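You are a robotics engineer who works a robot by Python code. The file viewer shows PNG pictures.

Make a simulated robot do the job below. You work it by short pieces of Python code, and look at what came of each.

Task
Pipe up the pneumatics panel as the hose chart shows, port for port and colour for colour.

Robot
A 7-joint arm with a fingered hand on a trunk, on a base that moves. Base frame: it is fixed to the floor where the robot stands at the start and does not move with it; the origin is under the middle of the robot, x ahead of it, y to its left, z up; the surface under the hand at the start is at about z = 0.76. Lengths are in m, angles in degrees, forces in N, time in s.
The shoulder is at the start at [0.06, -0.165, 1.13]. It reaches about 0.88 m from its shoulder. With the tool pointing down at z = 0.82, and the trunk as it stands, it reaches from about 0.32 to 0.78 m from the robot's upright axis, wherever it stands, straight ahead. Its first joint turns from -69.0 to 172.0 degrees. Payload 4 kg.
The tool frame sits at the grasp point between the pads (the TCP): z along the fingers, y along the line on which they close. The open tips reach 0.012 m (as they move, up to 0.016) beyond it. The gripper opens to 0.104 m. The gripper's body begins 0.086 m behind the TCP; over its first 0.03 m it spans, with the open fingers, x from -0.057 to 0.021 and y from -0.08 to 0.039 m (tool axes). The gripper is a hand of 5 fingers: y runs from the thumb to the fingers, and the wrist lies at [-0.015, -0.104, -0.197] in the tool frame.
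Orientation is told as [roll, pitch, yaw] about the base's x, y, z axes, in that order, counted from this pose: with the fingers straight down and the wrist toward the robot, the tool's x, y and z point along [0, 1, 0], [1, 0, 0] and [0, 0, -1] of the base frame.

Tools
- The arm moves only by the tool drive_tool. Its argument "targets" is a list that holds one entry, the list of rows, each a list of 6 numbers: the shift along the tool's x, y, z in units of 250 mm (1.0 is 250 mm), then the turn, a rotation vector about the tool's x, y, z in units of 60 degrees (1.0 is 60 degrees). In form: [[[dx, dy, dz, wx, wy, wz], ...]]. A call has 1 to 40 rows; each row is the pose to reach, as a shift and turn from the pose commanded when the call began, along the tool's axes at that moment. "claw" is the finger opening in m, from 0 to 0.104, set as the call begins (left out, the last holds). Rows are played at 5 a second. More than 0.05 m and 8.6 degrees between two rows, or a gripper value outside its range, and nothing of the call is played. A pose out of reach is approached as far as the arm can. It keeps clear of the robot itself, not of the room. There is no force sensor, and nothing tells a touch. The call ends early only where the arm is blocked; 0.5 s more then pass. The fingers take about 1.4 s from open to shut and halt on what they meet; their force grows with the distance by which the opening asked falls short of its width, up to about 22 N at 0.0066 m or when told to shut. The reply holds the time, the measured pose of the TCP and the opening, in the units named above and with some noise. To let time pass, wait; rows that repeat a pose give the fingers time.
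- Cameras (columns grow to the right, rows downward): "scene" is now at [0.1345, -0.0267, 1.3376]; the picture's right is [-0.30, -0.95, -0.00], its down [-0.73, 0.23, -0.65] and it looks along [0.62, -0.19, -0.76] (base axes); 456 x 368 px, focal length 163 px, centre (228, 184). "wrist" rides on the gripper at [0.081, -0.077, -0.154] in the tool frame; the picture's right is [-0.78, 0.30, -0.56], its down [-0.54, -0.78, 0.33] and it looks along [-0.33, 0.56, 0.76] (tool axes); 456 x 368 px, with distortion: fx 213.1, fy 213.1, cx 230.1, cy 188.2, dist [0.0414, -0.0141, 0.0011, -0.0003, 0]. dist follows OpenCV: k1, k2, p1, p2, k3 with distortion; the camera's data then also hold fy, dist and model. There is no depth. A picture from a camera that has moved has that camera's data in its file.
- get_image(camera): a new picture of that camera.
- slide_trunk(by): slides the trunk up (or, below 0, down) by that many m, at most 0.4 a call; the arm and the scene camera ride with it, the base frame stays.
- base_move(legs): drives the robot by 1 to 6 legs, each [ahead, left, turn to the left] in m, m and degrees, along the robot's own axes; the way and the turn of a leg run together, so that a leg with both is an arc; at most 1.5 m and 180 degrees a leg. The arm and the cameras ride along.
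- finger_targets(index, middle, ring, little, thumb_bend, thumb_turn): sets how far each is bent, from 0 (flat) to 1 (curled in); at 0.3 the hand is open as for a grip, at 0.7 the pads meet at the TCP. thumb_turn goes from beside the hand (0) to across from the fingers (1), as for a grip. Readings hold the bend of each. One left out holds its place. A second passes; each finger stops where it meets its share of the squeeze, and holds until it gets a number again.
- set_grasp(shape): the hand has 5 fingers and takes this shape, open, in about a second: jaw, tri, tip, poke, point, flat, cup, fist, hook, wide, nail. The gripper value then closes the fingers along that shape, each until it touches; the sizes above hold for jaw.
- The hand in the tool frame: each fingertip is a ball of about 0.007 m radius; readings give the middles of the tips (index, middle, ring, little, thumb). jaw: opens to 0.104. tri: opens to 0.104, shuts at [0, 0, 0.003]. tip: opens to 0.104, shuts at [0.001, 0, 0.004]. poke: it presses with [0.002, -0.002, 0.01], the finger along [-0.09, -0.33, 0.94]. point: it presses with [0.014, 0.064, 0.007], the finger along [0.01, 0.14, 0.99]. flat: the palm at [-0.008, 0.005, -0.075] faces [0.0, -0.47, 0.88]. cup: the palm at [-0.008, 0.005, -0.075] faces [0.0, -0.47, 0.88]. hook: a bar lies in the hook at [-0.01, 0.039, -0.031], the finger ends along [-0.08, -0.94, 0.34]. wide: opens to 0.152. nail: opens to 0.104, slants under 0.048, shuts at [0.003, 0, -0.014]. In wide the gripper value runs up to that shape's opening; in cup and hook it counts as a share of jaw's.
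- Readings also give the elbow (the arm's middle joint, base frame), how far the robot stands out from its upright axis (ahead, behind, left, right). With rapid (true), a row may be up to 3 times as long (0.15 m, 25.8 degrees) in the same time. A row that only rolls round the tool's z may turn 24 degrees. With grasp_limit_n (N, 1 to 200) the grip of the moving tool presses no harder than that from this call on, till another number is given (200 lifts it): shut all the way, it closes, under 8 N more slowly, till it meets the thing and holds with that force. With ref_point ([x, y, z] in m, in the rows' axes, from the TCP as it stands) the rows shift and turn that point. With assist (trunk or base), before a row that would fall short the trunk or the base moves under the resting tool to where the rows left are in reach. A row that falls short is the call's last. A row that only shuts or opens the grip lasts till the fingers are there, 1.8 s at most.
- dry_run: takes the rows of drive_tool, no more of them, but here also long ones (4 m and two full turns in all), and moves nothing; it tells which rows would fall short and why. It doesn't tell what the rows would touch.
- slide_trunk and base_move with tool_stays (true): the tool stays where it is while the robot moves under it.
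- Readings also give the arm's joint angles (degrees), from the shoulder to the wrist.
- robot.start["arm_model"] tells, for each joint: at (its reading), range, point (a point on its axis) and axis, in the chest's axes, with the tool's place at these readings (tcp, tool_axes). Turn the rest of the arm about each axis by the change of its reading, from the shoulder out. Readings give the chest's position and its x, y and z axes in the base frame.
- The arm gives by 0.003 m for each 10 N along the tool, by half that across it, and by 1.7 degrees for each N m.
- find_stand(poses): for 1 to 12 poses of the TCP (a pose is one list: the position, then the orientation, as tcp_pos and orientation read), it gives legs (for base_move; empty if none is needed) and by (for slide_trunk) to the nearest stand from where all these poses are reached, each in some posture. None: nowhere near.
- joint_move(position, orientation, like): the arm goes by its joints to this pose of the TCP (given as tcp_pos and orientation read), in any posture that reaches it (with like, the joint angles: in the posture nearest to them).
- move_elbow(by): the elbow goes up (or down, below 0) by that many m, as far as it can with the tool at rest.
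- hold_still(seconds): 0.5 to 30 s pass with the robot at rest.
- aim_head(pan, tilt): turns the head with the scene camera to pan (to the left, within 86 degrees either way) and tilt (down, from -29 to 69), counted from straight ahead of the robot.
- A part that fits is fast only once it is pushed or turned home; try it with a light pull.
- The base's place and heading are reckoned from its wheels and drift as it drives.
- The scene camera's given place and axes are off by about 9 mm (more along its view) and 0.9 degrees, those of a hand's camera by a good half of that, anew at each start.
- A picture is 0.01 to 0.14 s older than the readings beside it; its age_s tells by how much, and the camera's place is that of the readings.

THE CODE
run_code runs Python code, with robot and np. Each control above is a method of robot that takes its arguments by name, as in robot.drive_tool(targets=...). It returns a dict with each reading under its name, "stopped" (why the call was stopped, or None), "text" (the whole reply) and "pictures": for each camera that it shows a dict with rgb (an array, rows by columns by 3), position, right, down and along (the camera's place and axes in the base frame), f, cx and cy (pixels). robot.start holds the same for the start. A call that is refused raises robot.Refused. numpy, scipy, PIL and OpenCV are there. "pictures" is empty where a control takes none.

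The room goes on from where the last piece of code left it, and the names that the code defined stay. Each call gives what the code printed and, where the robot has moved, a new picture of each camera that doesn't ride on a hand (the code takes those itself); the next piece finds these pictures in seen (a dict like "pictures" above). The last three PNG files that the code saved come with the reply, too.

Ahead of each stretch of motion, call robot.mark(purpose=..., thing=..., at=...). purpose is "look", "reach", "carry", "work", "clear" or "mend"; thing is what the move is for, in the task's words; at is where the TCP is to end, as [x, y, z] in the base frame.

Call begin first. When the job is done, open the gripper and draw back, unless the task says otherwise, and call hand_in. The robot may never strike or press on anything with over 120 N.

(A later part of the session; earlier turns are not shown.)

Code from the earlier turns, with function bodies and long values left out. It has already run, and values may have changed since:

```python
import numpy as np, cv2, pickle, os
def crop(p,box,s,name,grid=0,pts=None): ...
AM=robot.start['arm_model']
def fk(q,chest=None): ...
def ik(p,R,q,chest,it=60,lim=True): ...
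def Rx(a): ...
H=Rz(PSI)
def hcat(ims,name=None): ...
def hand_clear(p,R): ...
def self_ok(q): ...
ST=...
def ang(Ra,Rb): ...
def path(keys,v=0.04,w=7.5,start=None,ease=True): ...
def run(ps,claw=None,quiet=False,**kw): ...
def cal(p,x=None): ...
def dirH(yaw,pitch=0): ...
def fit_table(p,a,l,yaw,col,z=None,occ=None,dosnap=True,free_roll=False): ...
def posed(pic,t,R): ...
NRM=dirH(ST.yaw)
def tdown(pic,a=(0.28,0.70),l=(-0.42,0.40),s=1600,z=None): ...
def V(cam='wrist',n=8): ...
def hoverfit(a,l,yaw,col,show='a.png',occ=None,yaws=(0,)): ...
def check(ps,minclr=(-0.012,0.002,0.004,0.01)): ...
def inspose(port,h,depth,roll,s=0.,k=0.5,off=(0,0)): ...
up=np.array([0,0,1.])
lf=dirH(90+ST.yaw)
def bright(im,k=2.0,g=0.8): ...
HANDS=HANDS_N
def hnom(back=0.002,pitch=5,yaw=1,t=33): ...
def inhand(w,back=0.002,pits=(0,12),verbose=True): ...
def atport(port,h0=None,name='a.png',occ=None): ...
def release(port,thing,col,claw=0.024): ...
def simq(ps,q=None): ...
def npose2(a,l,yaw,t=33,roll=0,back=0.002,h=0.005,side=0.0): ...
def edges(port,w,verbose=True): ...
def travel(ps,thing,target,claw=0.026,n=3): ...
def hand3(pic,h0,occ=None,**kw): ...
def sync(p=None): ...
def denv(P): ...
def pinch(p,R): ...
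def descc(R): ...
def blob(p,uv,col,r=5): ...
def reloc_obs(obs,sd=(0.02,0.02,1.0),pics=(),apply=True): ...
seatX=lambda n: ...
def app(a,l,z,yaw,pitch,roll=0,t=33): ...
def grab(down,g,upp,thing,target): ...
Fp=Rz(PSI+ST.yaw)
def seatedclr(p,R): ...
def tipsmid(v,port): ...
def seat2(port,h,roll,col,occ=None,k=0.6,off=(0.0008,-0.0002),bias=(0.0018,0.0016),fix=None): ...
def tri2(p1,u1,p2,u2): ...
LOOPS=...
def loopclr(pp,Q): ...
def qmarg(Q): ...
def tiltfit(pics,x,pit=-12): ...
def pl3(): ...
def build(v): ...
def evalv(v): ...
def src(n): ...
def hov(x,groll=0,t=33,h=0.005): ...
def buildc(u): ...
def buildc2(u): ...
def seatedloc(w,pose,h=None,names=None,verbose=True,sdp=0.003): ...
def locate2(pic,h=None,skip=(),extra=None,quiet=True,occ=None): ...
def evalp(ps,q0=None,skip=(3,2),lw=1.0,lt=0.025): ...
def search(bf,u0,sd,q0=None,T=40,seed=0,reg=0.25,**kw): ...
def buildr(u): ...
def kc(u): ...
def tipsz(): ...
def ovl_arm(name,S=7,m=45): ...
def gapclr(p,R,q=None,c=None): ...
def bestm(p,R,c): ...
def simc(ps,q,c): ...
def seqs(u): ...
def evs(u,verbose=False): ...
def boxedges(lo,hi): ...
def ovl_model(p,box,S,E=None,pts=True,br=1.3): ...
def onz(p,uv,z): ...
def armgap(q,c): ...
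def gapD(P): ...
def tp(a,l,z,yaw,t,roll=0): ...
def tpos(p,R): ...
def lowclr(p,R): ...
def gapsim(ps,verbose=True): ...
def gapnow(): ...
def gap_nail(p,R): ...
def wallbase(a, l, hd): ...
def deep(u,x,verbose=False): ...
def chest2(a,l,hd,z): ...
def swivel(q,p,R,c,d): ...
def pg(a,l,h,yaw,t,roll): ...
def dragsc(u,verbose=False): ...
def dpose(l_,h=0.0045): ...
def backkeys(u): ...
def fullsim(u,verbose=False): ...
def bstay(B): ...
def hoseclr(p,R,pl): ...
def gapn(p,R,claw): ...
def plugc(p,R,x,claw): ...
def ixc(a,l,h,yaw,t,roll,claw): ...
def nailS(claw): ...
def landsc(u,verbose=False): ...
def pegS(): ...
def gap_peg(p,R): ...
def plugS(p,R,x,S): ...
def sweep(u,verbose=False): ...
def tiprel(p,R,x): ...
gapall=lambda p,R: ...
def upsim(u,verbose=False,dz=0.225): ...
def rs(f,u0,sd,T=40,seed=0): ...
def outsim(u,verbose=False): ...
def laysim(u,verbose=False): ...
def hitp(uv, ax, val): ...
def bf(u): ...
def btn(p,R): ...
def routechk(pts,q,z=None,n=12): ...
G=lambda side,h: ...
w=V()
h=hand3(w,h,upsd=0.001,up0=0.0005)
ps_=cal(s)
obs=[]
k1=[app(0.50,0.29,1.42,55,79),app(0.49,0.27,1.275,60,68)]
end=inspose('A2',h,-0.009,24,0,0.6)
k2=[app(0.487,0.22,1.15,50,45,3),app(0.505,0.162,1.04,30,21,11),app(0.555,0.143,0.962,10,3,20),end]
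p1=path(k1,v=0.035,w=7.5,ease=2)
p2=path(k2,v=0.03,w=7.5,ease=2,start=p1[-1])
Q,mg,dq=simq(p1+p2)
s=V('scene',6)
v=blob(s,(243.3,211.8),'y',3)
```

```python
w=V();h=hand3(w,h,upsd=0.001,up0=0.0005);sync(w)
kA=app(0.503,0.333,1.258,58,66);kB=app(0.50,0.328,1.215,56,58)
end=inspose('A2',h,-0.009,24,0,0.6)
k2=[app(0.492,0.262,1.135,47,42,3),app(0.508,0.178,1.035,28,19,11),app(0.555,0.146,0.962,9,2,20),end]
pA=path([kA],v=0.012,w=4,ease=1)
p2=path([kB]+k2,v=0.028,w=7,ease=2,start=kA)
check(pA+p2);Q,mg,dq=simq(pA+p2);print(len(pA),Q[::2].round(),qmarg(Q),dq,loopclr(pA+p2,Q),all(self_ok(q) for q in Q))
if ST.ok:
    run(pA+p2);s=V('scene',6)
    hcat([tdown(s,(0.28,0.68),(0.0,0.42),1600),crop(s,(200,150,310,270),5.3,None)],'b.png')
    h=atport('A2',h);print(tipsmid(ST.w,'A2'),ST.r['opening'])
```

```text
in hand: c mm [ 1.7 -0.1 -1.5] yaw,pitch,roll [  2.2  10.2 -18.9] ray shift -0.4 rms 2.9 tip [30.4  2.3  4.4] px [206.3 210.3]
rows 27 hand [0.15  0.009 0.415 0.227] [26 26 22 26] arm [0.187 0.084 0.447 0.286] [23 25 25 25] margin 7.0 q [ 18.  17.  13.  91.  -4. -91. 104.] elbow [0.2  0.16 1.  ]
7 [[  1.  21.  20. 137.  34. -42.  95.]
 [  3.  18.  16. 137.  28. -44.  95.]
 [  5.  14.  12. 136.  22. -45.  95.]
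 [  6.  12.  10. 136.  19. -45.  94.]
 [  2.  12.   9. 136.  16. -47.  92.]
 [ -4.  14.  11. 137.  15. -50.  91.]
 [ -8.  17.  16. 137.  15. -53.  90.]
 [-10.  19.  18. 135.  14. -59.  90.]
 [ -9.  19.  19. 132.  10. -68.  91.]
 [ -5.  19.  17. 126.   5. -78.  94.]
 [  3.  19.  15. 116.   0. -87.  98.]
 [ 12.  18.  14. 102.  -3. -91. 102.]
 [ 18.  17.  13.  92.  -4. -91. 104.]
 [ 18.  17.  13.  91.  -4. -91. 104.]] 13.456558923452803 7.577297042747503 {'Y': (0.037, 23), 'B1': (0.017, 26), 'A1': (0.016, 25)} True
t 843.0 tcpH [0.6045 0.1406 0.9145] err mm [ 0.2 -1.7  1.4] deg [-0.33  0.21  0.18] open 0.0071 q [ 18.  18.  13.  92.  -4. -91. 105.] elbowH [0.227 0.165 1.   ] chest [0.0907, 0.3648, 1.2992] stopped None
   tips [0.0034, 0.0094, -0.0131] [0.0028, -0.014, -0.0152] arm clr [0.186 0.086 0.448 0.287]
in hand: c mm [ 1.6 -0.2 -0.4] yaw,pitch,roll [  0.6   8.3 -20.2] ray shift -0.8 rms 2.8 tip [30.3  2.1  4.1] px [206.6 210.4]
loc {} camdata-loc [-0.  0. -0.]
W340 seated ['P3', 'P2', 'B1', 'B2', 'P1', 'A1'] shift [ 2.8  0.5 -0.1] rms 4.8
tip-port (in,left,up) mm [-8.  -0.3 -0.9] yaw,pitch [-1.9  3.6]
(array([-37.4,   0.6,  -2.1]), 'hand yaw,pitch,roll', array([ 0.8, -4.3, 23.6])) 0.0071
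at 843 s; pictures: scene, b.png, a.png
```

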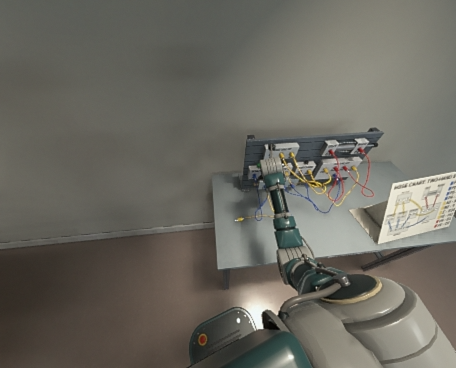

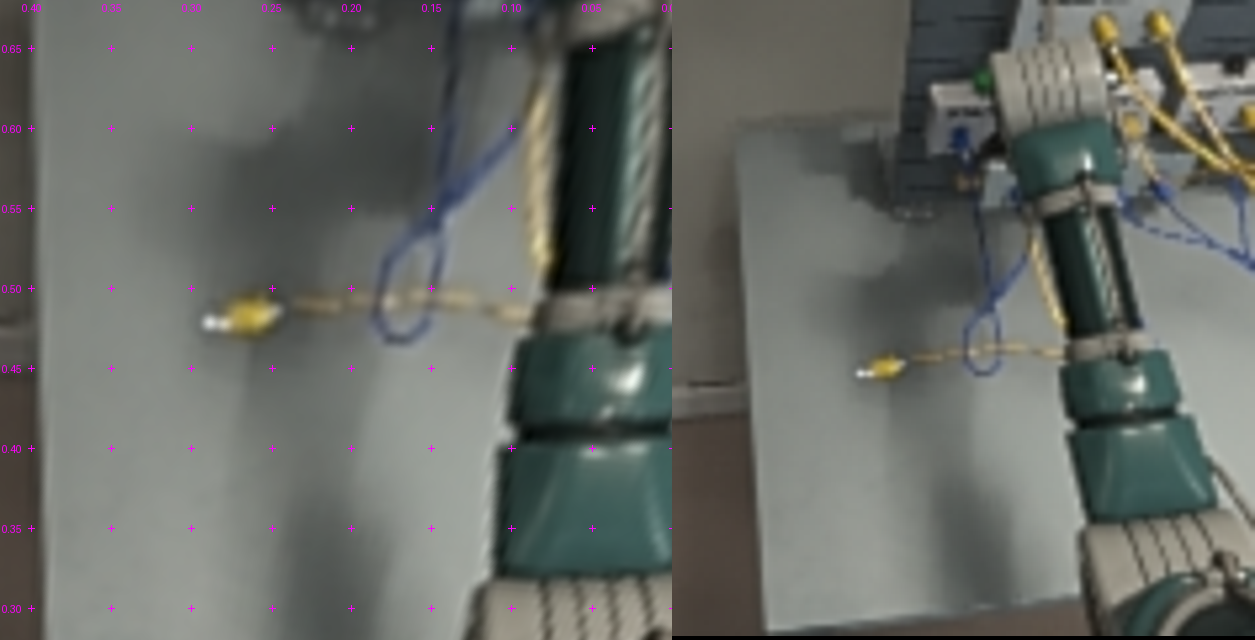

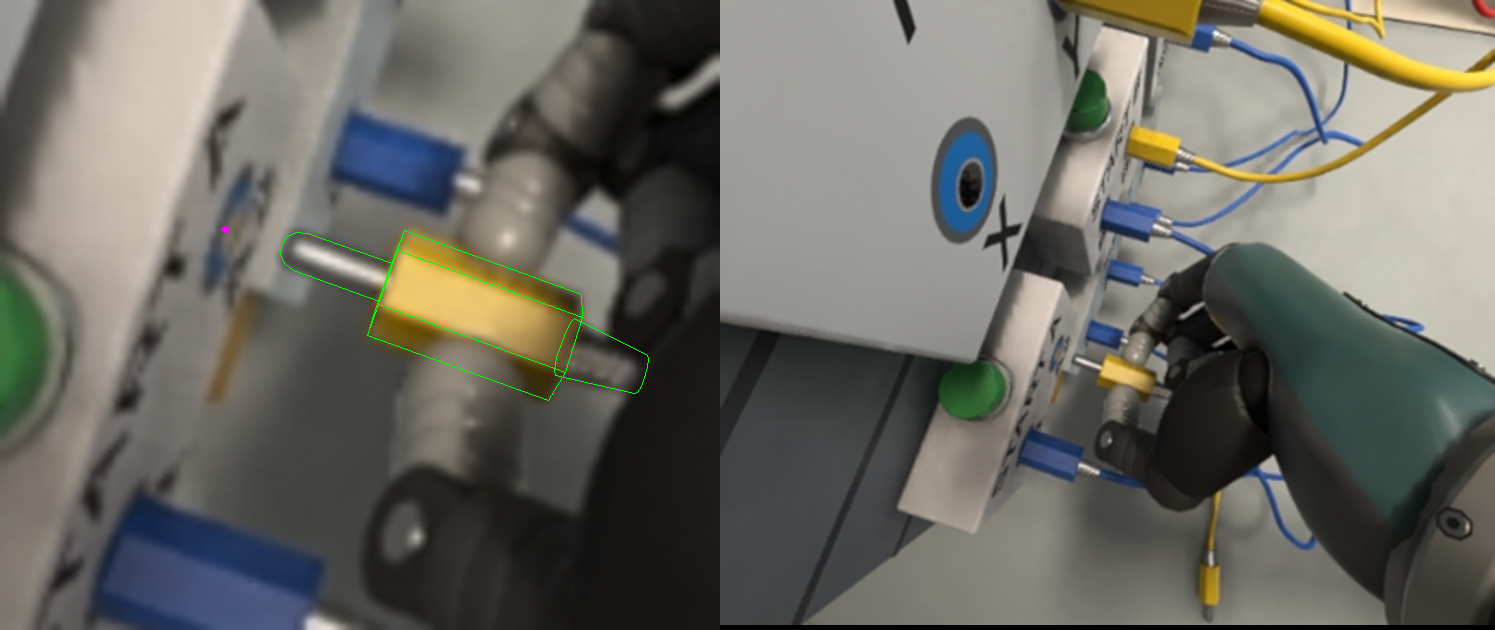

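```python
for d,s_,k_ in ((-0.004,0,0.6),(0.0045,0,0.6),(0.0075,1,1),(0.0165,1,1),(0.019,1,1)):
    p_=inspose('A2',h,d,24,s_,k_);P_=(HANDS[:,:3]@p_[1].T+p_[0])@H;D=denv(P_)-HANDS[:,3]
    print(d,'cam',P_[18].round(3),D[1][18].round(4),'min',D[1].min().round(4),D[1].argmin(),'button',btn(*p_),seatedclr(*p_))
```

```text
-0.004 cam [0.603 0.143 1.111] 0.0282 min 0.0078 8 button (8, np.float64(0.0348)) {'B1': (7, 12.3), 'A1': (8, 10.9)}
0.0045 cam [0.611 0.143 1.111] 0.0216 min 0.0069 8 button (8, np.float64(0.0266)) {'B1': (7, 12.3), 'A1': (8, 10.9)}
0.0075 cam [0.604 0.142 1.113] 0.0283 min 0.0076 7 button (8, np.float64(0.0239)) {'B1': (7, 12.0), 'A1': (8, 13.0)}
0.0165 cam [0.613 0.142 1.113] 0.0218 min 0.0077 7 button (8, np.float64(0.0153)) {'B1': (7, 8.8), 'A1': (8, 9.8)}
0.019 cam [0.616 0.142 1.113] 0.0202 min 0.007 6 button (8, np.float64(0.0131)) {'B1': (7, 8.8), 'A1': (8, 9.8)}
at 843 s; pictures: none, as the robot has not moved
```

```python
ok=seat2('A2',h,24,'y',k=0.6,off=(0.0005,-0.0002),bias=(0.0023,0.0016),fix=True);print(ok,ST.r['opening'])
try:edges('A2',ST.w)
except Exception as e:print(e)
```

```text
tip-port (in,left,up) mm [-8.  -0.3 -0.9] yaw,pitch [-1.9  3.6]
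rows 7 hand [0.149 0.006 0.42  0.216] [0 5 0 5] arm [0.186 0.074 0.447 0.276] [0 5 0 5] margin 25.0 q [ 20.  18.  13.  89.  -4. -89. 105.] elbow [0.2  0.16 1.  ]
in hand: c mm [ 1.4 -0.2 -2.4] yaw,pitch,roll [ -0.4  10.3 -18.3] ray shift -0.1 rms 2.9 tip [30.2  0.8  4. ] px [207.2 209.2]
loc {} camdata-loc [0. 0. 0.]
W341 seated ['P3', 'P2', 'B1', 'B2', 'A1'] shift [ 2.7  0.7 -0.2] rms 5.1
tip-port (in,left,up) mm [ 3.1  0.  -0.4] yaw,pitch [-3.5  6.4]
(array([-26. ,   0.9,  -1.2]), 'hand yaw,pitch,roll', array([ 1.1, -2.8, 24.3])) cmd-loc [ 1.3 -0.8 -0.3]
rows 16 hand [0.15  0.002 0.422 0.207] [ 5 14  1 14] arm [0.188 0.064 0.448 0.265] [ 2 14  4 15] margin 27.0 q [ 22.  18.  12.  86.  -5. -85. 106.] elbow [0.21 0.16 1.01]
loc {} camdata-loc [ 0.  0. -0.]
W342 seated ['P3', 'B1', 'B2'] shift [3.8 2.5 2.3] rms 5.6
A2 depth mm 14.4 side 2.0 yaw,pitch,roll [-0.8 -2.3  5.4] rms 2.7
tips rel plug centre (ahead,left,up) mm [-0.3  1.7  4.5]
overshoot 7.6
loc {} camdata-loc [-0.  0. -0.]
W343 seated ['P3', 'B1', 'B2'] shift [2.7 2.9 2.2] rms 5.8
A2 depth mm 14.4 side 1.8 yaw,pitch,roll [-1.3 -0.7  5. ] rms 2.6
tips rel plug centre (ahead,left,up) mm [-1.8  1.5  4.3]
pull load mm 2.0
True 0.0071
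A2 W343 front, rear (chroma), front (luma) (np.float64(0.1), np.float64(-27.0), np.float64(-0.9))
at 850 s; pictures: scene, a.png
```

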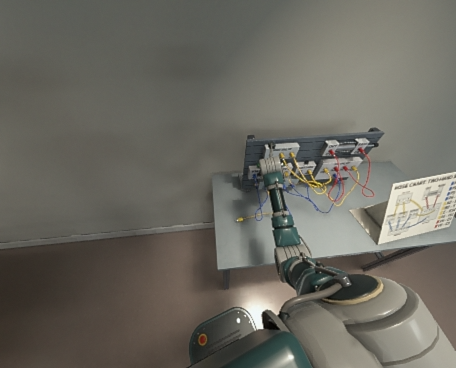

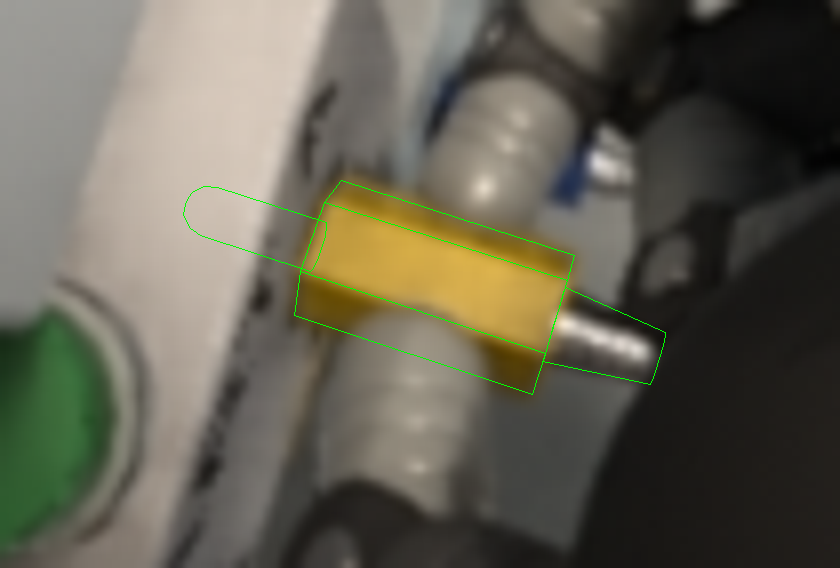

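```python
w=V('wrist',16);t_,R_=locate2(w,None,skip=('A2',));w['pose']=(t_,R_)
for n in ('A2','A1','B1','B2'):
    try:edges(n,w)
    except Exception as e:print(n,e)
src('flushview')
hcat([bright(crop(w,(150,150,260,300),6,None),1.3),crop(w,(0,0,456,368),2,None)],'a.png')
for k,v in list(ST.views.items()):
    pass
```

```text
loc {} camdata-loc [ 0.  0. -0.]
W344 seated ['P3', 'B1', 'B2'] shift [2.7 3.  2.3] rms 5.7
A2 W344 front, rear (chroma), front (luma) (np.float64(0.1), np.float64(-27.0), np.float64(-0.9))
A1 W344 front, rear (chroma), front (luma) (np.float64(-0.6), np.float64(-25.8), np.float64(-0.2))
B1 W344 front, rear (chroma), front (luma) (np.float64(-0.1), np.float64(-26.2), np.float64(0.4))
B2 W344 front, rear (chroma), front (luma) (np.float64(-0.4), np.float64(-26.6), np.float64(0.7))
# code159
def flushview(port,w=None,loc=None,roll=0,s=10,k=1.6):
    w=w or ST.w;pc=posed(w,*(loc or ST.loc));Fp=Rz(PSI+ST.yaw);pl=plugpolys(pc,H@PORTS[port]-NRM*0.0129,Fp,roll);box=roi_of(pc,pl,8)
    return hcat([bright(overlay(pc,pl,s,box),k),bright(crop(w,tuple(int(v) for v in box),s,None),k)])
at 850 s; pictures: a.png
```

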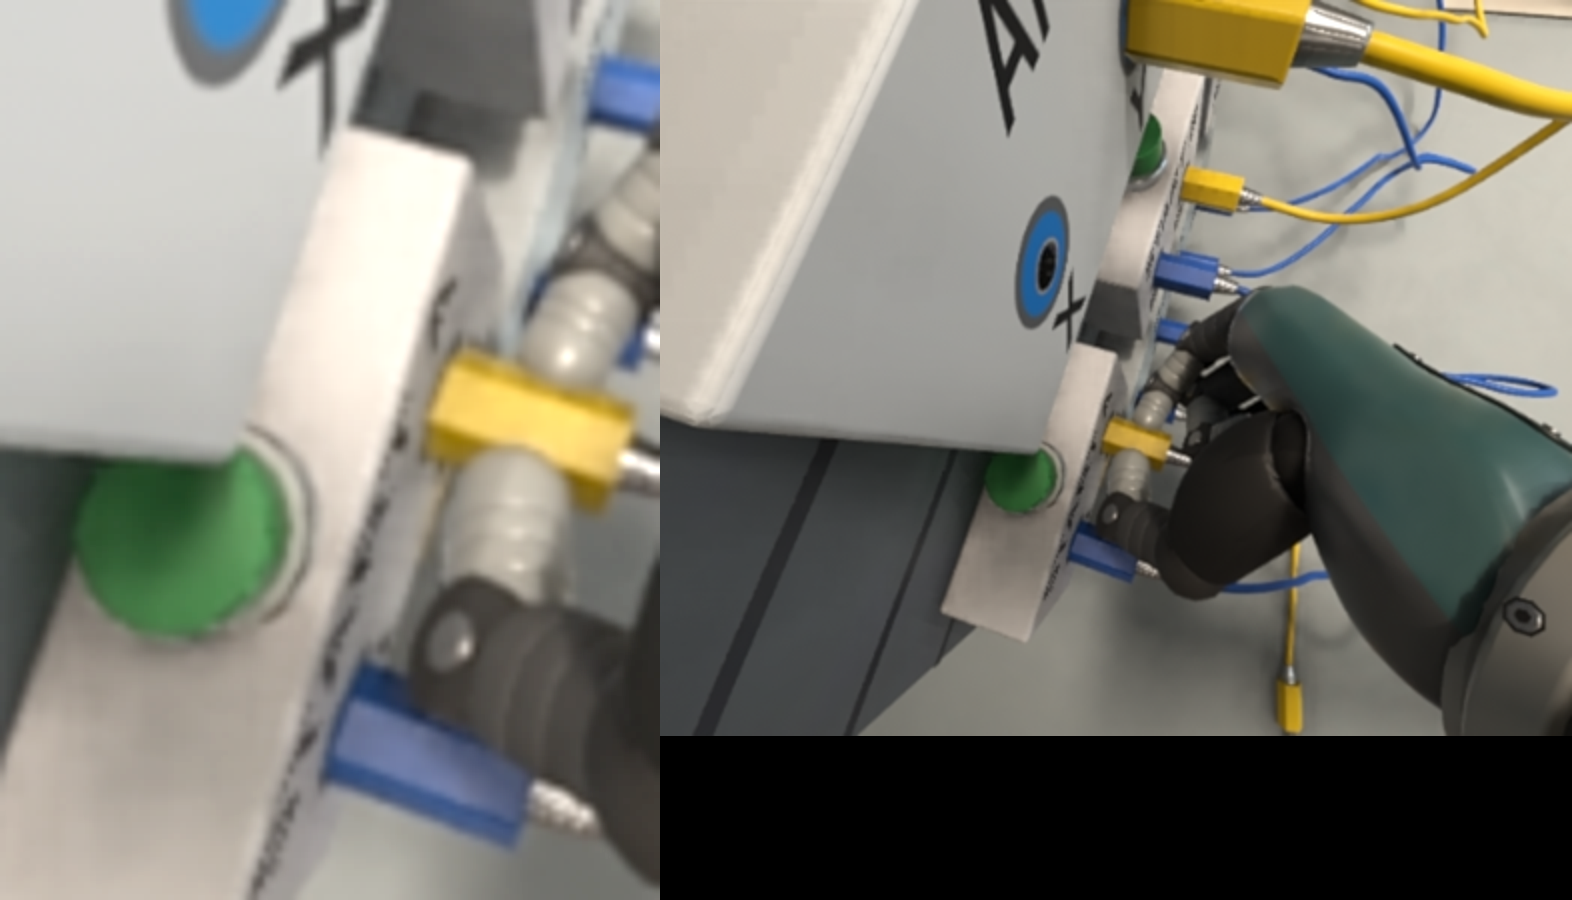

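```python
src('tri2')
s=V('scene',14)
x_,uv,rms=fit_table(cal(s),0.483,0.262,100,'y',dosnap=False);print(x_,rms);xt=x_[:3].copy()
W_=ST.views['W340']
a_=crop(W_,(260,240,400,368),5,None,grid=10);b_=crop(s,(228,185,284,236),12.5,None,grid=5)
hcat([a_,b_],'a.png')
```

```text
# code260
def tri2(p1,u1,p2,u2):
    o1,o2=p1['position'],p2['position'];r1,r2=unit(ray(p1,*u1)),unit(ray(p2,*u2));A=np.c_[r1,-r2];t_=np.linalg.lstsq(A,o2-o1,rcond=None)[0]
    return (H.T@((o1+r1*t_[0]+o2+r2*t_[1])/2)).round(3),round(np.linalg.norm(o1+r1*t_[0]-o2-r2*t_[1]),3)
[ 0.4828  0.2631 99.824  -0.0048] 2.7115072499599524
at 850 s; pictures: a.png
```

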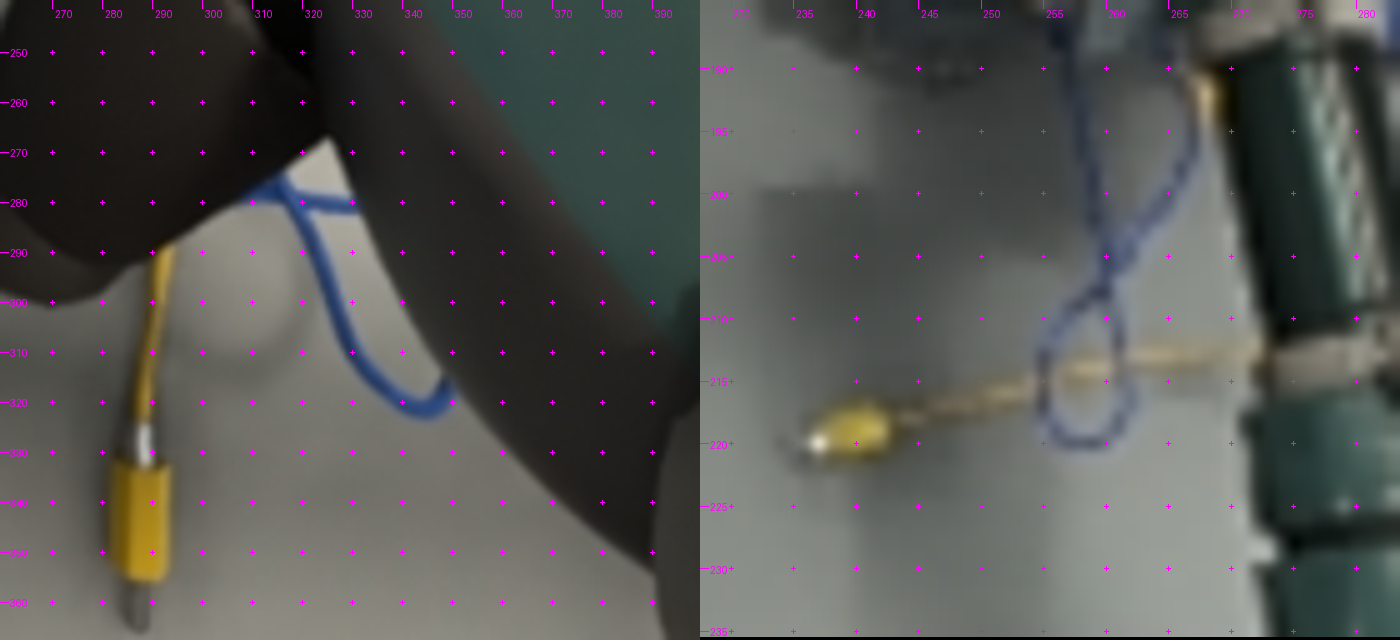

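```python
pw=posed(W_,*W_['pose']);ps_=cal(s)
for nm,u1,u2 in (('cross',(318,279),(260.2,205.5)),('left',(331,311),(255,213)),('tip',(346,321),(256.5,219.5)),('A1 strand',(310,279),(259.5,201)),('P1 strand',(315,275),(262,204))):
    print(nm,tri2(pw,u1,ps_,u2))
for u2 in ((245,217.5),(255,215),(265,213),(272,213)):print(onz(s,np.array(u2,float),0.7625).round(3))
```

```text
cross (array([0.501, 0.167, 0.851]), np.float64(0.001))
left (array([0.472, 0.196, 0.834]), np.float64(0.001))
tip (array([0.445, 0.198, 0.822]), np.float64(0.01))
A1 strand (array([0.515, 0.169, 0.868]), np.float64(0.003))
P1 strand (array([0.506, 0.161, 0.856]), np.float64(0.005))
[0.491 0.236 0.762]
[0.501 0.181 0.762]
[0.508 0.126 0.762]
[0.505 0.089 0.762]
at 850 s; pictures: none, as the robot has not moved
```

```python
LOOPS['A1']=[(0.6,0.182,0.928),(0.555,0.178,0.91),(0.515,0.169,0.868),(0.50,0.167,0.851),(0.46,0.168,0.822),(0.44,0.18,0.818),(0.445,0.196,0.822),(0.472,0.196,0.834),(0.506,0.161,0.856),(0.55,0.125,0.845),(0.6,0.111,0.834)]
LOOPS.pop('P1',None)
LOOPS['A2']=[(0.6,0.139,0.928),(0.55,0.135,0.91),(0.51,0.11,0.86),(0.48,0.07,0.79)]
for yw in (76,84,92,100):
    g=npose2(xt[0],xt[1],yw,33,0,h=0.004);q,e=ik(*g,np.array([3,48,-34,90,18,-23,82.]),ST.ch)
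    L=np.array(LOOPS['A1']);X=np.vstack([a+(b-a)*np.linspace(0,1,6)[:,None] for a,b in zip(L[:-1],L[1:])]);P_=(HANDS[:,:3]@g[1].T+g[0])@H
    d=(np.linalg.norm(P_[:,None]-X[None],axis=2)-HANDS[:,3:]).min(1)
    print(yw,q.round(),loopclr([g],[q]),[(i,round(x_,3)) for i,x_ in enumerate(d) if x_<0.004])
print(P_.round(3))
```

```text
76 [ -4.  43. -27.  90.   8. -24.  86.] {'A1': (-0.011, 0)} [(12, np.float64(-0.011)), (13, np.float64(0.0)), (14, np.float64(0.001)), (15, np.float64(-0.001))]
84 [  2.  49. -37.  87.  18. -17.  80.] {'A1': (-0.006, 0)} [(12, np.float64(-0.005)), (13, np.float64(0.004)), (14, np.float64(-0.005)), (15, np.float64(-0.006))]
92 [ 12.  55. -52.  84.  30.  -9.  72.] {'A1': (-0.011, 0)} [(12, np.float64(-0.002)), (14, np.float64(-0.011)), (15, np.float64(-0.008))]
100 [ 30.  59. -78.  80.  41.   1.  68.] {'A1': (-0.016, 0)} [(12, np.float64(0.002)), (14, np.float64(-0.016)), (15, np.float64(-0.01))]
[[0.487 0.242 0.775]
 [0.516 0.247 0.773]
 [0.49  0.224 0.771]
 [0.518 0.229 0.767]
 [0.491 0.209 0.772]
 [0.515 0.21  0.768]
 [0.514 0.263 0.769]
 [0.528 0.257 0.79 ]
 [0.447 0.249 0.772]
 [0.443 0.23  0.803]
 [0.518 0.239 0.818]
 [0.515 0.197 0.792]
 [0.487 0.183 0.816]
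 [0.501 0.221 0.827]
 [0.458 0.203 0.832]
 [0.452 0.18  0.848]
 [0.426 0.156 0.877]
 [0.401 0.131 0.908]
 [0.406 0.236 0.931]
 [0.411 0.209 0.913]]
at 850 s; pictures: none, as the robot has not moved
```

```python
release('A2','yellow plug in A2','y')
YG=90
g=npose2(xt[0],xt[1],YG,33,0,h=0.004);HV=(g[0]+[0,0,0.024]+dirH(YG+90)*0.003,g[1])
uv_=Fp@Rx(12)@[0,0,1.]
ek=[(ST.cp-NRM*0.004+uv_*0.014,ST.cR),(ST.cp-NRM*0.022+up*0.032+lf*0.008,ST.cR)]
def bf(u):
    return path(ek[:1],v=0.02,ease=False)+path([ek[1],app(u[0],u[1],u[2],u[3],u[4],u[5]),app(u[6],u[7],u[8],u[9],u[10],u[11]),HV],v=0.032,w=8,ease=2,start=ek[0])
u,pt,Q=search(bf,[0.55,0.22,0.975,22,0,10, 0.50,0.29,0.885,65,0,2],[.012,.015,.01,6,4,4, .012,.012,.012,6,4,4],T=25,skip=(2,4))
check(pt);print([seatedclr(*p_) for p_ in pt[:4]],[btn(*p_) for p_ in pt[:5]])
```

```text
n 124 score 5.8 u [0.524, 0.215, 0.975, 21.05, 0.166, 13.004, 0.512, 0.307, 0.882, 65.187, -3.573, 4.392]
rows 18 marg 19 dq 11 {'Y': (0.027, 1), 'B1': (0.022, 0), 'A1': (-0.013, 15), 'A2': (0.02, 0)}
[[ 20.  17.  14.  91.  -5. -88. 105.]
 [ 17.  16.  13. 102.  -6. -95. 105.]
 [  8.  16.   7. 114.  -7. -95. 100.]
 [  5.  19.   2. 118.  -4. -91.  93.]
 [  3.  21.  -4. 115.   1. -81.  85.]
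 [  1.  25.  -8. 109.   7. -68.  75.]
 [ -3.  33. -11. 102.  20. -48.  62.]
 [ -4.  43. -19.  93.  40. -28.  47.]
 [ -3.  47. -24.  89.  48. -21.  41.]]
rows 18 hand [0.022 0.013 0.421 0.222] [17  0  0  0] arm [0.112 0.081 0.386 0.28 ] [17  0 17  0] margin 19.0 q [ -3.  47. -24.  89.  48. -21.  41.] elbow [ 0.12 -0.    1.06]
[{'B1': (7, 19.6), 'A2': (2, 14.7)}, {}, {}, {}] [(8, np.float64(0.0211)), (8, np.float64(0.0306)), (6, np.float64(0.0558)), (6, np.float64(0.0755)), (6, np.float64(0.094))]
at 851 s; pictures: scene
```

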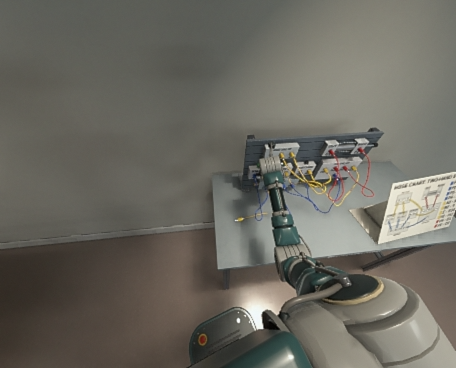

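```python
travel(pt,'yellow hose, plug for X',g[0],n=2)
x=hoverfit(*xt,'y',show='a.png');w=ST.views['W%d'%ST.n]
s=V('scene',6);crop(s,(200,130,340,270),5,'b.png')
```

```text
t 856.3 tcpH [0.4809 0.265  0.7758] err mm [ 0.8 -2.2  0.7] deg [-0.1   0.2   0.16] open 0.0255 q [ -4.  46. -23.  90.  48. -22.  40.] elbowH [0.151 0.003 1.057] chest [0.0887, 0.3647, 1.3009] stopped None
   tips [0.002, 0.0194, -0.0139] [0.0022, -0.0198, -0.0144] arm clr [0.114 0.166 0.387 0.41 ]
hover fit [  0.4821   0.2664 104.1434  -5.3024] rms 2.3
at 856 s; pictures: scene, a.png, b.png
```

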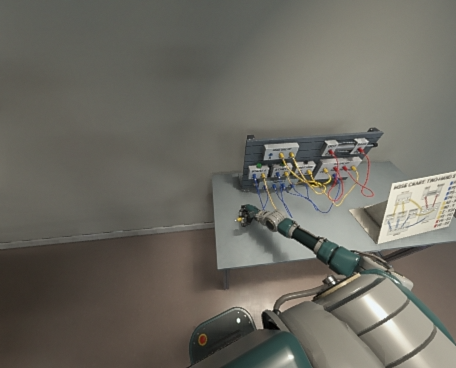

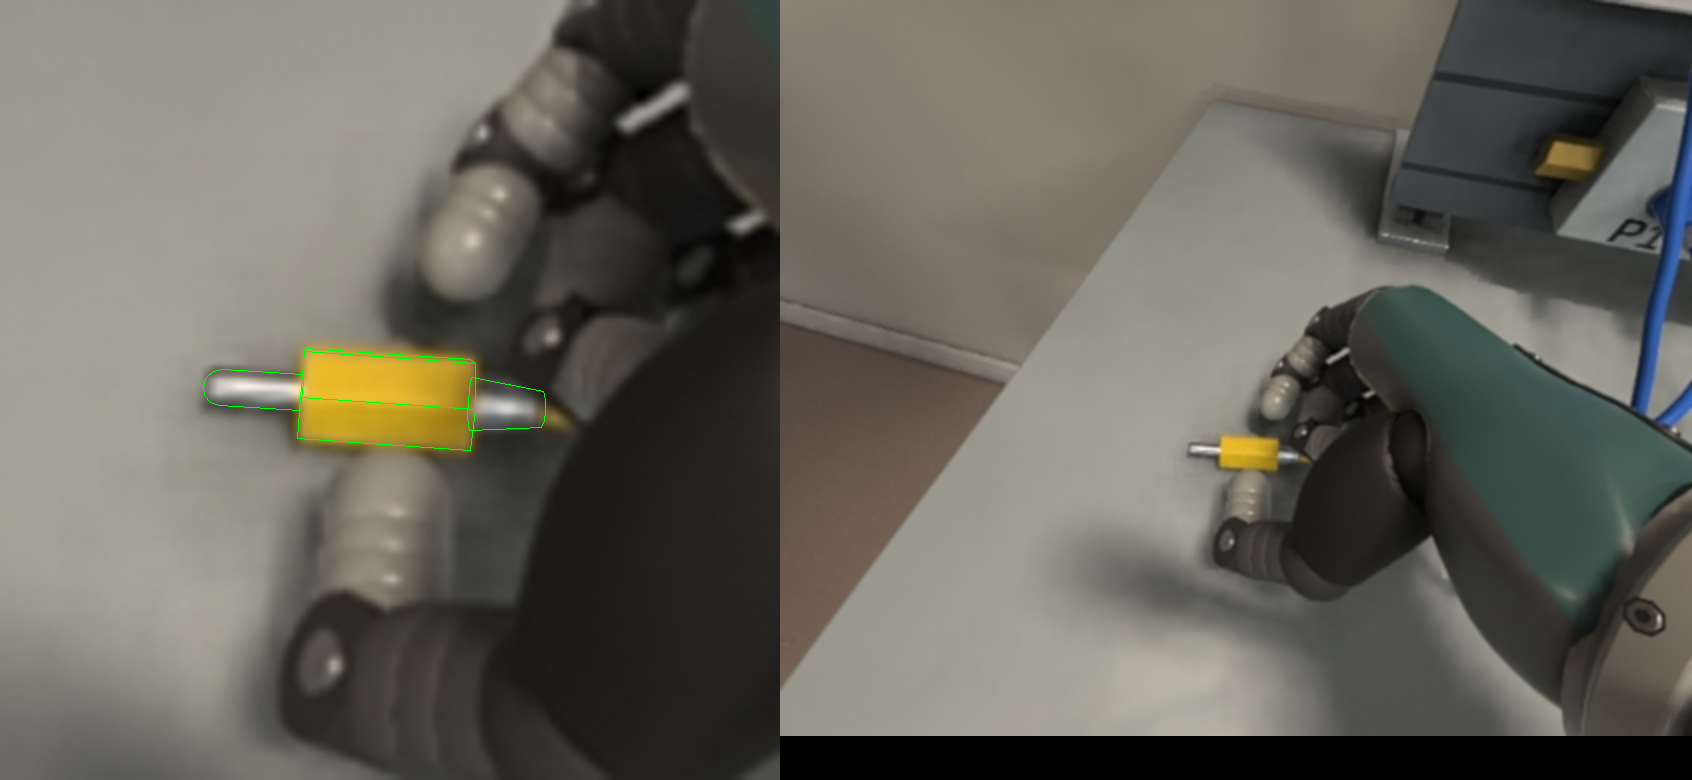

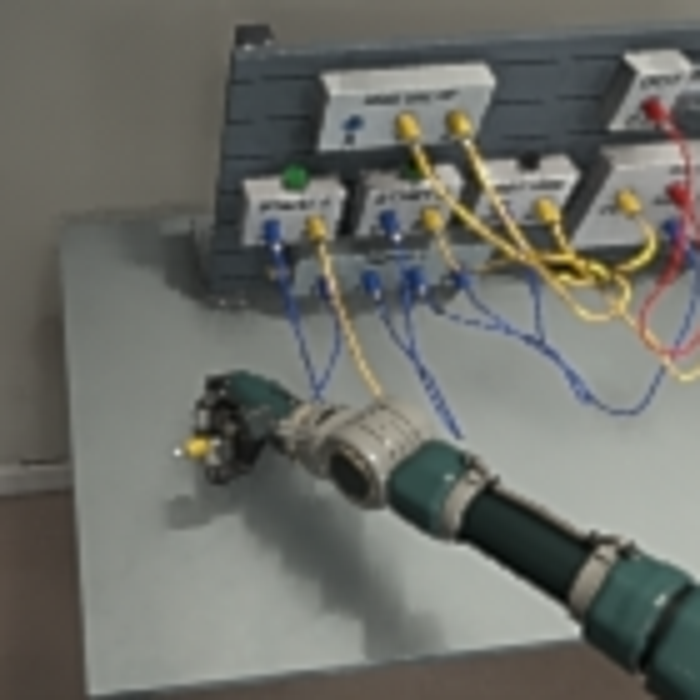

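```python
g=npose2(x[0],x[1],96,33,0,h=0.0035)
down=path([(g[0]+[0,0,0.009],g[1]),g],v=0.009,w=2.5,ease=1)
upp=[(g[0]+[0,0,z],g[1]) for z in (0.006,0.014)]
Q0,mg,dq=simq(down+upp);print(Q0.round(),dq)
hn=hnom(0.002,12,1);end=inspose('X',hn,-0.009,2,0,0.6)
sv=dict(LOOPS);LOOPS.pop('A2');LOOPS.pop('A1')
def bf(u):
    return path([app(0.44,0.272,0.797,u[0],2,u[1]),app(0.39,0.225,0.825,u[2],u[3],u[4]),app(0.395,0.16,0.905,u[5],u[6],u[7]),app(0.465,0.145,0.995,u[8],u[9],u[10]),app(0.55,0.13,1.042,u[11],u[12],2),end],v=0.028,w=7,ease=2,start=upp[-1])
u,carry,Q=search(bf,[90,0, 76,6,0, 52,16,0, 24,18,0, 5,5],[5,4,6,4,5,6,5,5,6,5,5,3,3],q0=Q0[-1],T=30,skip=(0,5))
LOOPS.update(sv);print(loopclr(carry,Q),all(self_ok(q) for q in Q));check(down+upp+carry)
for d,s_,k_ in ((-0.004,0,0.6),(0.0165,1,1)):
    p_=inspose('X',hn,d,2,s_,k_);q,e=ik(*p_,Q[-1].copy(),ST.ch);print(q.round(),seatedclr(*p_),hand_clear(*p_).round(3))
```

```text
[[ -2.  47. -25.  89.  50. -21.  39.]
 [  0.  49. -29.  87.  56. -19.  35.]
 [  3.  50. -34.  85.  62. -17.  30.]
 [  5.  50. -37.  83.  67. -15.  26.]
 [  6.  50. -38.  82.  68. -14.  24.]
 [  6.  50. -39.  81.  69. -14.  23.]
 [  6.  50. -38.  82.  68. -15.  25.]
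 [  5.  51. -36.  84.  66. -16.  27.]] 6.300082454611591
Traceback (most recent call last):
  File "code314", line 11, in search
    best=f(u);t0=time.time();n=0
  File "code314", line 10, in <lambda>
    f=lambda u:evalp(bf(u),q0,**kw)[0]-reg*(((u-u0)/sd)**2).sum()**0.5
               ~~~~~^^^^^^^^^^^^^^^
  File "code314", line 3, in evalp
    Q,mg,dq=simq(ps,None if q0 is None else q0.copy())
            ~~~~^^^^^^^^^^^^^^^^^^^^^^^^^^^^^^^^^^^^^^
  File "code127", line 4, in simq
    q2,e=ik(p,R,q,ST.ch);dq=max(dq,np.abs(q2-q).max());q=q2;Q.append(q);m=margin(q);m[3]=99;mg=min(mg,m.min() if e<1e-3 else -e*1000)
         ~~^^^^^^^^^^^^^
ValueError: operands could not be broadcast together with shapes (7,) (3,3)
at 856 s; pictures: none, as the robot has not moved
```

```python
src('fk');src('ik')
LOOPS.update(sv)
import subprocess
print(subprocess.run("grep -n 'Q0' /workdir/lib*.py | head",shell=True,capture_output=True,text=True).stdout)
```

```text
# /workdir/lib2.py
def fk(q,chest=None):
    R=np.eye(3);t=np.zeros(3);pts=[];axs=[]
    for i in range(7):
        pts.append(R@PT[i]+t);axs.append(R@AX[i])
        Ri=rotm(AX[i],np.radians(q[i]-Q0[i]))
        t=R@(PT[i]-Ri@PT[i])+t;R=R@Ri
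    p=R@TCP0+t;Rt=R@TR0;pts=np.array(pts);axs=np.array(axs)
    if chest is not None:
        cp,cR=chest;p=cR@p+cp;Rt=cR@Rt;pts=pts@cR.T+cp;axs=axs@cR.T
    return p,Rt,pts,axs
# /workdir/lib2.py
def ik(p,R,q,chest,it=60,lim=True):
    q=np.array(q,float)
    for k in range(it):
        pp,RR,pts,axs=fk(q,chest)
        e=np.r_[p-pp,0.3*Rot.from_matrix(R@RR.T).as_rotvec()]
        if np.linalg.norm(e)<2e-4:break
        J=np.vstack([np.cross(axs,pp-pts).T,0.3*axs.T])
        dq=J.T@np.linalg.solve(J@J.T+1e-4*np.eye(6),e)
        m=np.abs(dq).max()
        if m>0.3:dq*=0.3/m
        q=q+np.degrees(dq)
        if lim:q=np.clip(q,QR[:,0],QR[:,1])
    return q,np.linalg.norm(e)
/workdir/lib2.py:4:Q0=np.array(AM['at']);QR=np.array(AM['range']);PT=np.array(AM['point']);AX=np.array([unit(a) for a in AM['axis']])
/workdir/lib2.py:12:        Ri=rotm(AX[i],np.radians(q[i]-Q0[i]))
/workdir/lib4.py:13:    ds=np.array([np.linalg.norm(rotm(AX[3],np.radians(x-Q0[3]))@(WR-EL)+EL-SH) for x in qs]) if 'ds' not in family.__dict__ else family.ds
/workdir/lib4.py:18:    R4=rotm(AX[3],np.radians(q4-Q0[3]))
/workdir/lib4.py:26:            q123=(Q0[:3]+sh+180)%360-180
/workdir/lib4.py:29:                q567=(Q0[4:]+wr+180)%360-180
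at 856 s; pictures: none, as the robot has not moved
```

```python
Qd=Q0.copy();Q0=np.array(AM['at'])
p_,R_,_,_=fk(ST.q,ST.ch);print('fk check',(p_-ST.p).round(4),ang(R_,ST.R))
sv=dict(LOOPS);LOOPS.pop('A2');LOOPS.pop('A1')
try:
    u,carry,Q=search(bf,[90,0, 76,6,0, 52,16,0, 24,18,0, 5,5],[5,4,6,4,5,6,5,5,6,5,5,3,3],q0=Qd[-1],T=30,skip=(0,5))
finally:LOOPS.update(sv)
print(loopclr(carry,Q),all(self_ok(q) for q in Q));check(down+upp+carry)
for d,s_,k_ in ((-0.004,0,0.6),(0.0165,1,1)):
    p_=inspose('X',hn,d,2,s_,k_);q,e=ik(*p_,Q[-1].copy(),ST.ch);print(q.round(),seatedclr(*p_),hand_clear(*p_).round(3))
```

```text
fk check [-0.0028  0.0009  0.0011] 0.19670231871886137
n 128 score 6.8 u [91.253, 0.651, 76.0, 5.982, -0.3, 52.65, 16.061, 1.135, 23.56, 16.947, -0.949, 4.09, 5.483]
rows 22 marg 20 dq 12 {'Y': (0.009, 21), 'Z': (0.045, 21)}
[[  1.  50. -33.  87.  59. -17.  33.]
 [-16.  45. -15. 101.  38. -22.  50.]
 [-31.  37.  -0. 109.  28. -23.  57.]
 [-38.  30.  11. 114.  27. -23.  63.]
 [-39.  22.  20. 121.  25. -29.  68.]
 [-31.   9.  25. 128.  12. -43.  74.]
 [-18.   0.  24. 131.  -6. -56.  77.]
 [ -3.  -3.  23. 128. -21. -70.  80.]
 [ 14.  -2.  21. 119. -35. -85.  80.]
 [ 28.   1.  21. 104. -40. -93.  79.]
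 [ 31.   3.  21.  99. -41. -95.  78.]]
{'Y': (0.009, 21), 'Z': (0.045, 21), 'A1': (-0.016, 0)} False
rows 30 hand [-0.003  0.003  0.406  0.225] [ 5 29 17 29] arm [0.088 0.136 0.368 0.285] [ 5 29  7 29] margin 13.0 q [ 31.   3.  21.  99. -41. -95.  78.] elbow [0.24 0.26 1.02]
[ 32.   3.  21.  98. -41. -94.  78.] {'Y': (6, 4.8)} [0.283 0.001 0.421 0.22 ]
[ 32.   3.  21.  96. -40. -89.  82.] {'Y': (6, 2.3)} [0.283 0.    0.425 0.214]
at 856 s; pictures: scene
```

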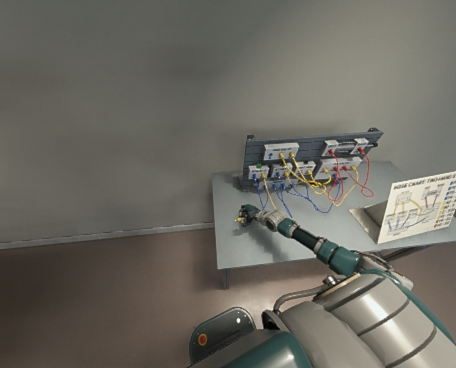

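```python
ok=grab(down,g,upp,'yellow hose, plug for X',end[0])
w=V();hb=inhand(w)
crop(w,(170,150,310,290),6,'a.png');print(ST.q)
```

```text
closed to 0.0119
lifted 0.011
in hand: c mm [ 1.2 -0.   0.1] yaw,pitch,roll [ 7.   7.1 -6.2] ray shift -0.2 rms 2.3 tip [29.4  4.5  3.8] px [206.5 213.3]
[  4.5  51.9 -36.8  85.1  63.8 -15.3  29.5]
at 860 s; pictures: scene, a.png
```

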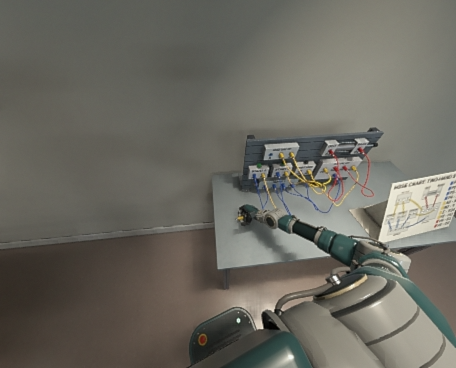

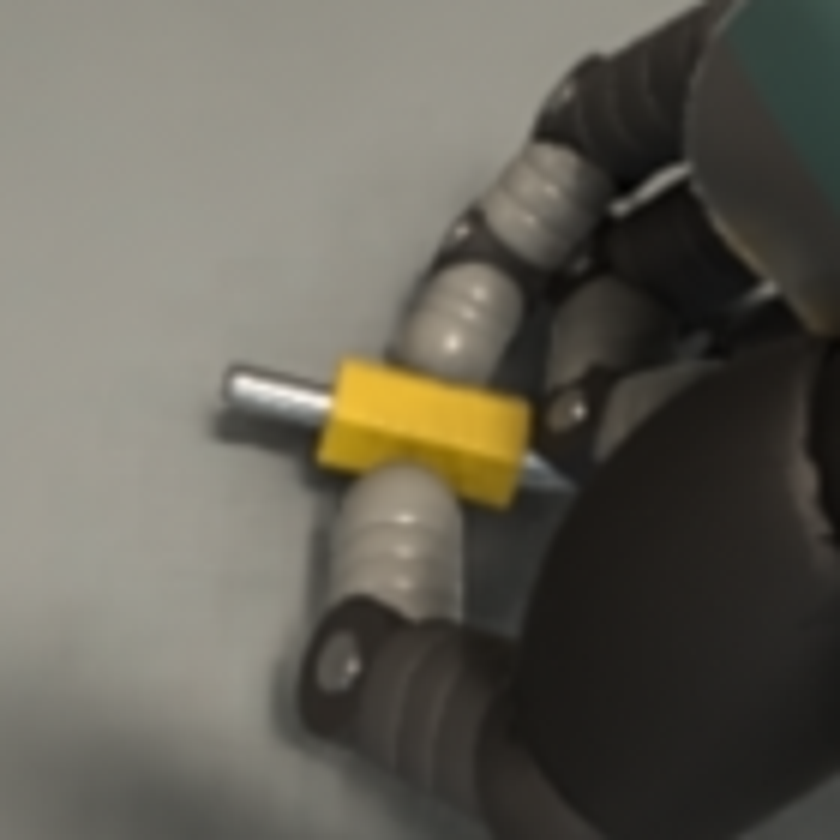

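```python
sync(w);upp[-1]=(ST.cp.copy(),ST.cR.copy())
carry=bf(u);check(carry);print([pinch(*p_).round(3).tolist() for p_ in carry[8:14]])
if ST.ok:
    run(carry[:12],claw=0.0,grasp_limit_n=18)
    w=V();h=hand3(w,hb,upsd=0.001,up0=0.0005);s=V('scene',6)
    hcat([crop(w,(0,0,456,368),1.6,None),crop(s,(210,130,330,260),4.5,None)],'a.png')
```

```text
rows 22 hand [0.016 0.003 0.406 0.225] [ 0 21  9 21] arm [0.106 0.136 0.371 0.285] [ 0 21  0 21] margin 13.0 q [ 31.   3.  20.  99. -41. -95.  78.] elbow [0.24 0.25 1.02]
[[0.394, 0.161, 0.901], [0.401, 0.155, 0.923], [0.414, 0.152, 0.944], [0.431, 0.15, 0.964], [0.449, 0.147, 0.982], [0.469, 0.144, 0.998]]
t 863.5 tcpH [0.4407 0.1551 0.9549] err mm [1.7 0.2 1.9] deg [ 0.26 -0.08  0.25] open 0.007 q [-28.  11.  22. 130.   0. -50.  86.] elbowH [-0.034  0.124  0.998] chest [0.0876, 0.3653, 1.3024] stopped None
   tips [0.0034, 0.0097, -0.0128] [0.0031, -0.0144, -0.0139] arm clr [0.251 0.302 0.462 0.538]
in hand: c mm [0.9 0.  0.1] yaw,pitch,roll [  6.5   7.1 -20.6] ray shift 0.6 rms 2.7 tip [30.2  5.3  3.5] px [205.3 214. ]
at 864 s; pictures: scene, a.png
```

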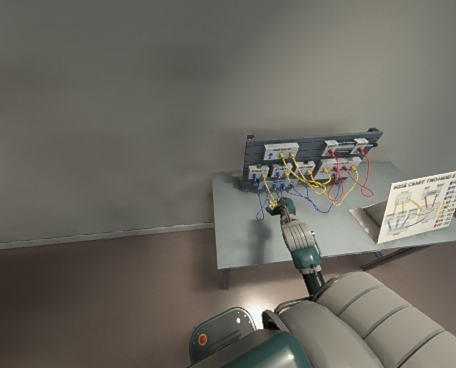

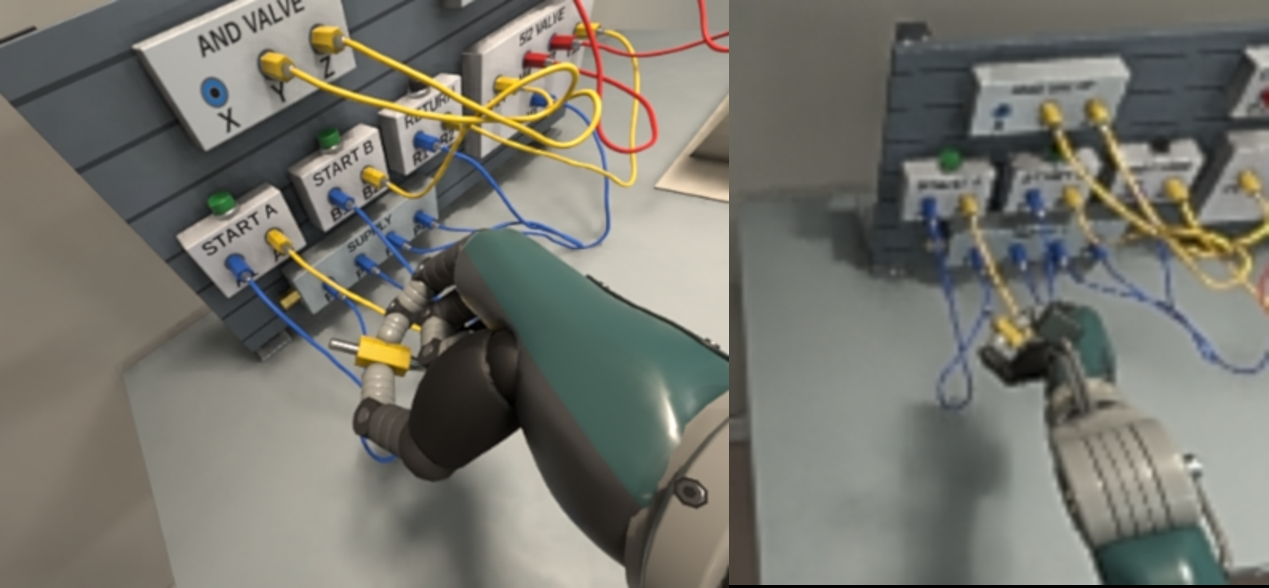

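```python
t_,R_=locate2(w,h);sync(w)
end=inspose('X',h,-0.009,2,0,0.6)
c2=path([app(0.48,0.145,1.003,20,14,0),app(0.552,0.131,1.043,3,4,2),end],v=0.026,w=7,ease=2)
check(c2,minclr=(-0.012,0.001,0.004,0.01));print([seatedclr(*p_) for p_ in c2[-5:]])
if ST.ok:
    run(c2)
    h=atport('X',h);print(tipsmid(ST.w,'X'),ST.r['opening'])
```

```text
loc {'X': 0.0} camdata-loc [ 0.1 -0.4  0.5]
W349 seated ['Y', 'Z', 'A1', 'A2'] shift [ 0.9 -0.1 -0.1] rms 11.1
rows 11 hand [0.193 0.002 0.41  0.229] [ 0 10  0 10] arm [0.183 0.136 0.468 0.287] [5 9 0 9] margin 14.0 q [ 28.   9.  14.  99. -35. -99.  87.] elbow [0.23 0.22 1.02]
[{}, {'Y': (6, 8.1)}, {'Y': (6, 2.2)}, {'Y': (6, 1.5)}, {'Y': (6, 1.5)}]
t 867.4 tcpH [0.6059 0.1169 1.0337] err mm [ 1.4 -0.6 -1.3] deg [-0.06  0.18 -0.16] open 0.0075 q [  27.   14.   10.  100.  -30. -102.   91.] elbowH [0.267 0.196 1.017] chest [0.091, 0.3652, 1.3009] stopped None
   tips [0.0035, 0.01, -0.0142] [0.0031, -0.0144, -0.0139] arm clr [0.197 0.137 0.493 0.287]
in hand: c mm [ 1.2 -0.  -1.1] yaw,pitch,roll [  5.1   7.1 -20.1] ray shift 0.1 rms 4.1 tip [30.2  4.3  2.9] px [205.8 213.4]
loc {'X': 0.1} camdata-loc [-1.9 -0.7 -0.1]
W351 seated ['B2', 'Y', 'Z', 'C1', 'A1', 'A2'] shift [ 0.3 -0.2 -0.2] rms 4.4
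tip-port (in,left,up) mm [-7.3 -1.  -2.6] yaw,pitch [2.1 4.2]
(array([-36.4,  -1.9,  -3.5]), 'hand yaw,pitch,roll', array([-2.7, -3. ,  1.8])) 0.0075
at 868 s; pictures: scene, a.png
```

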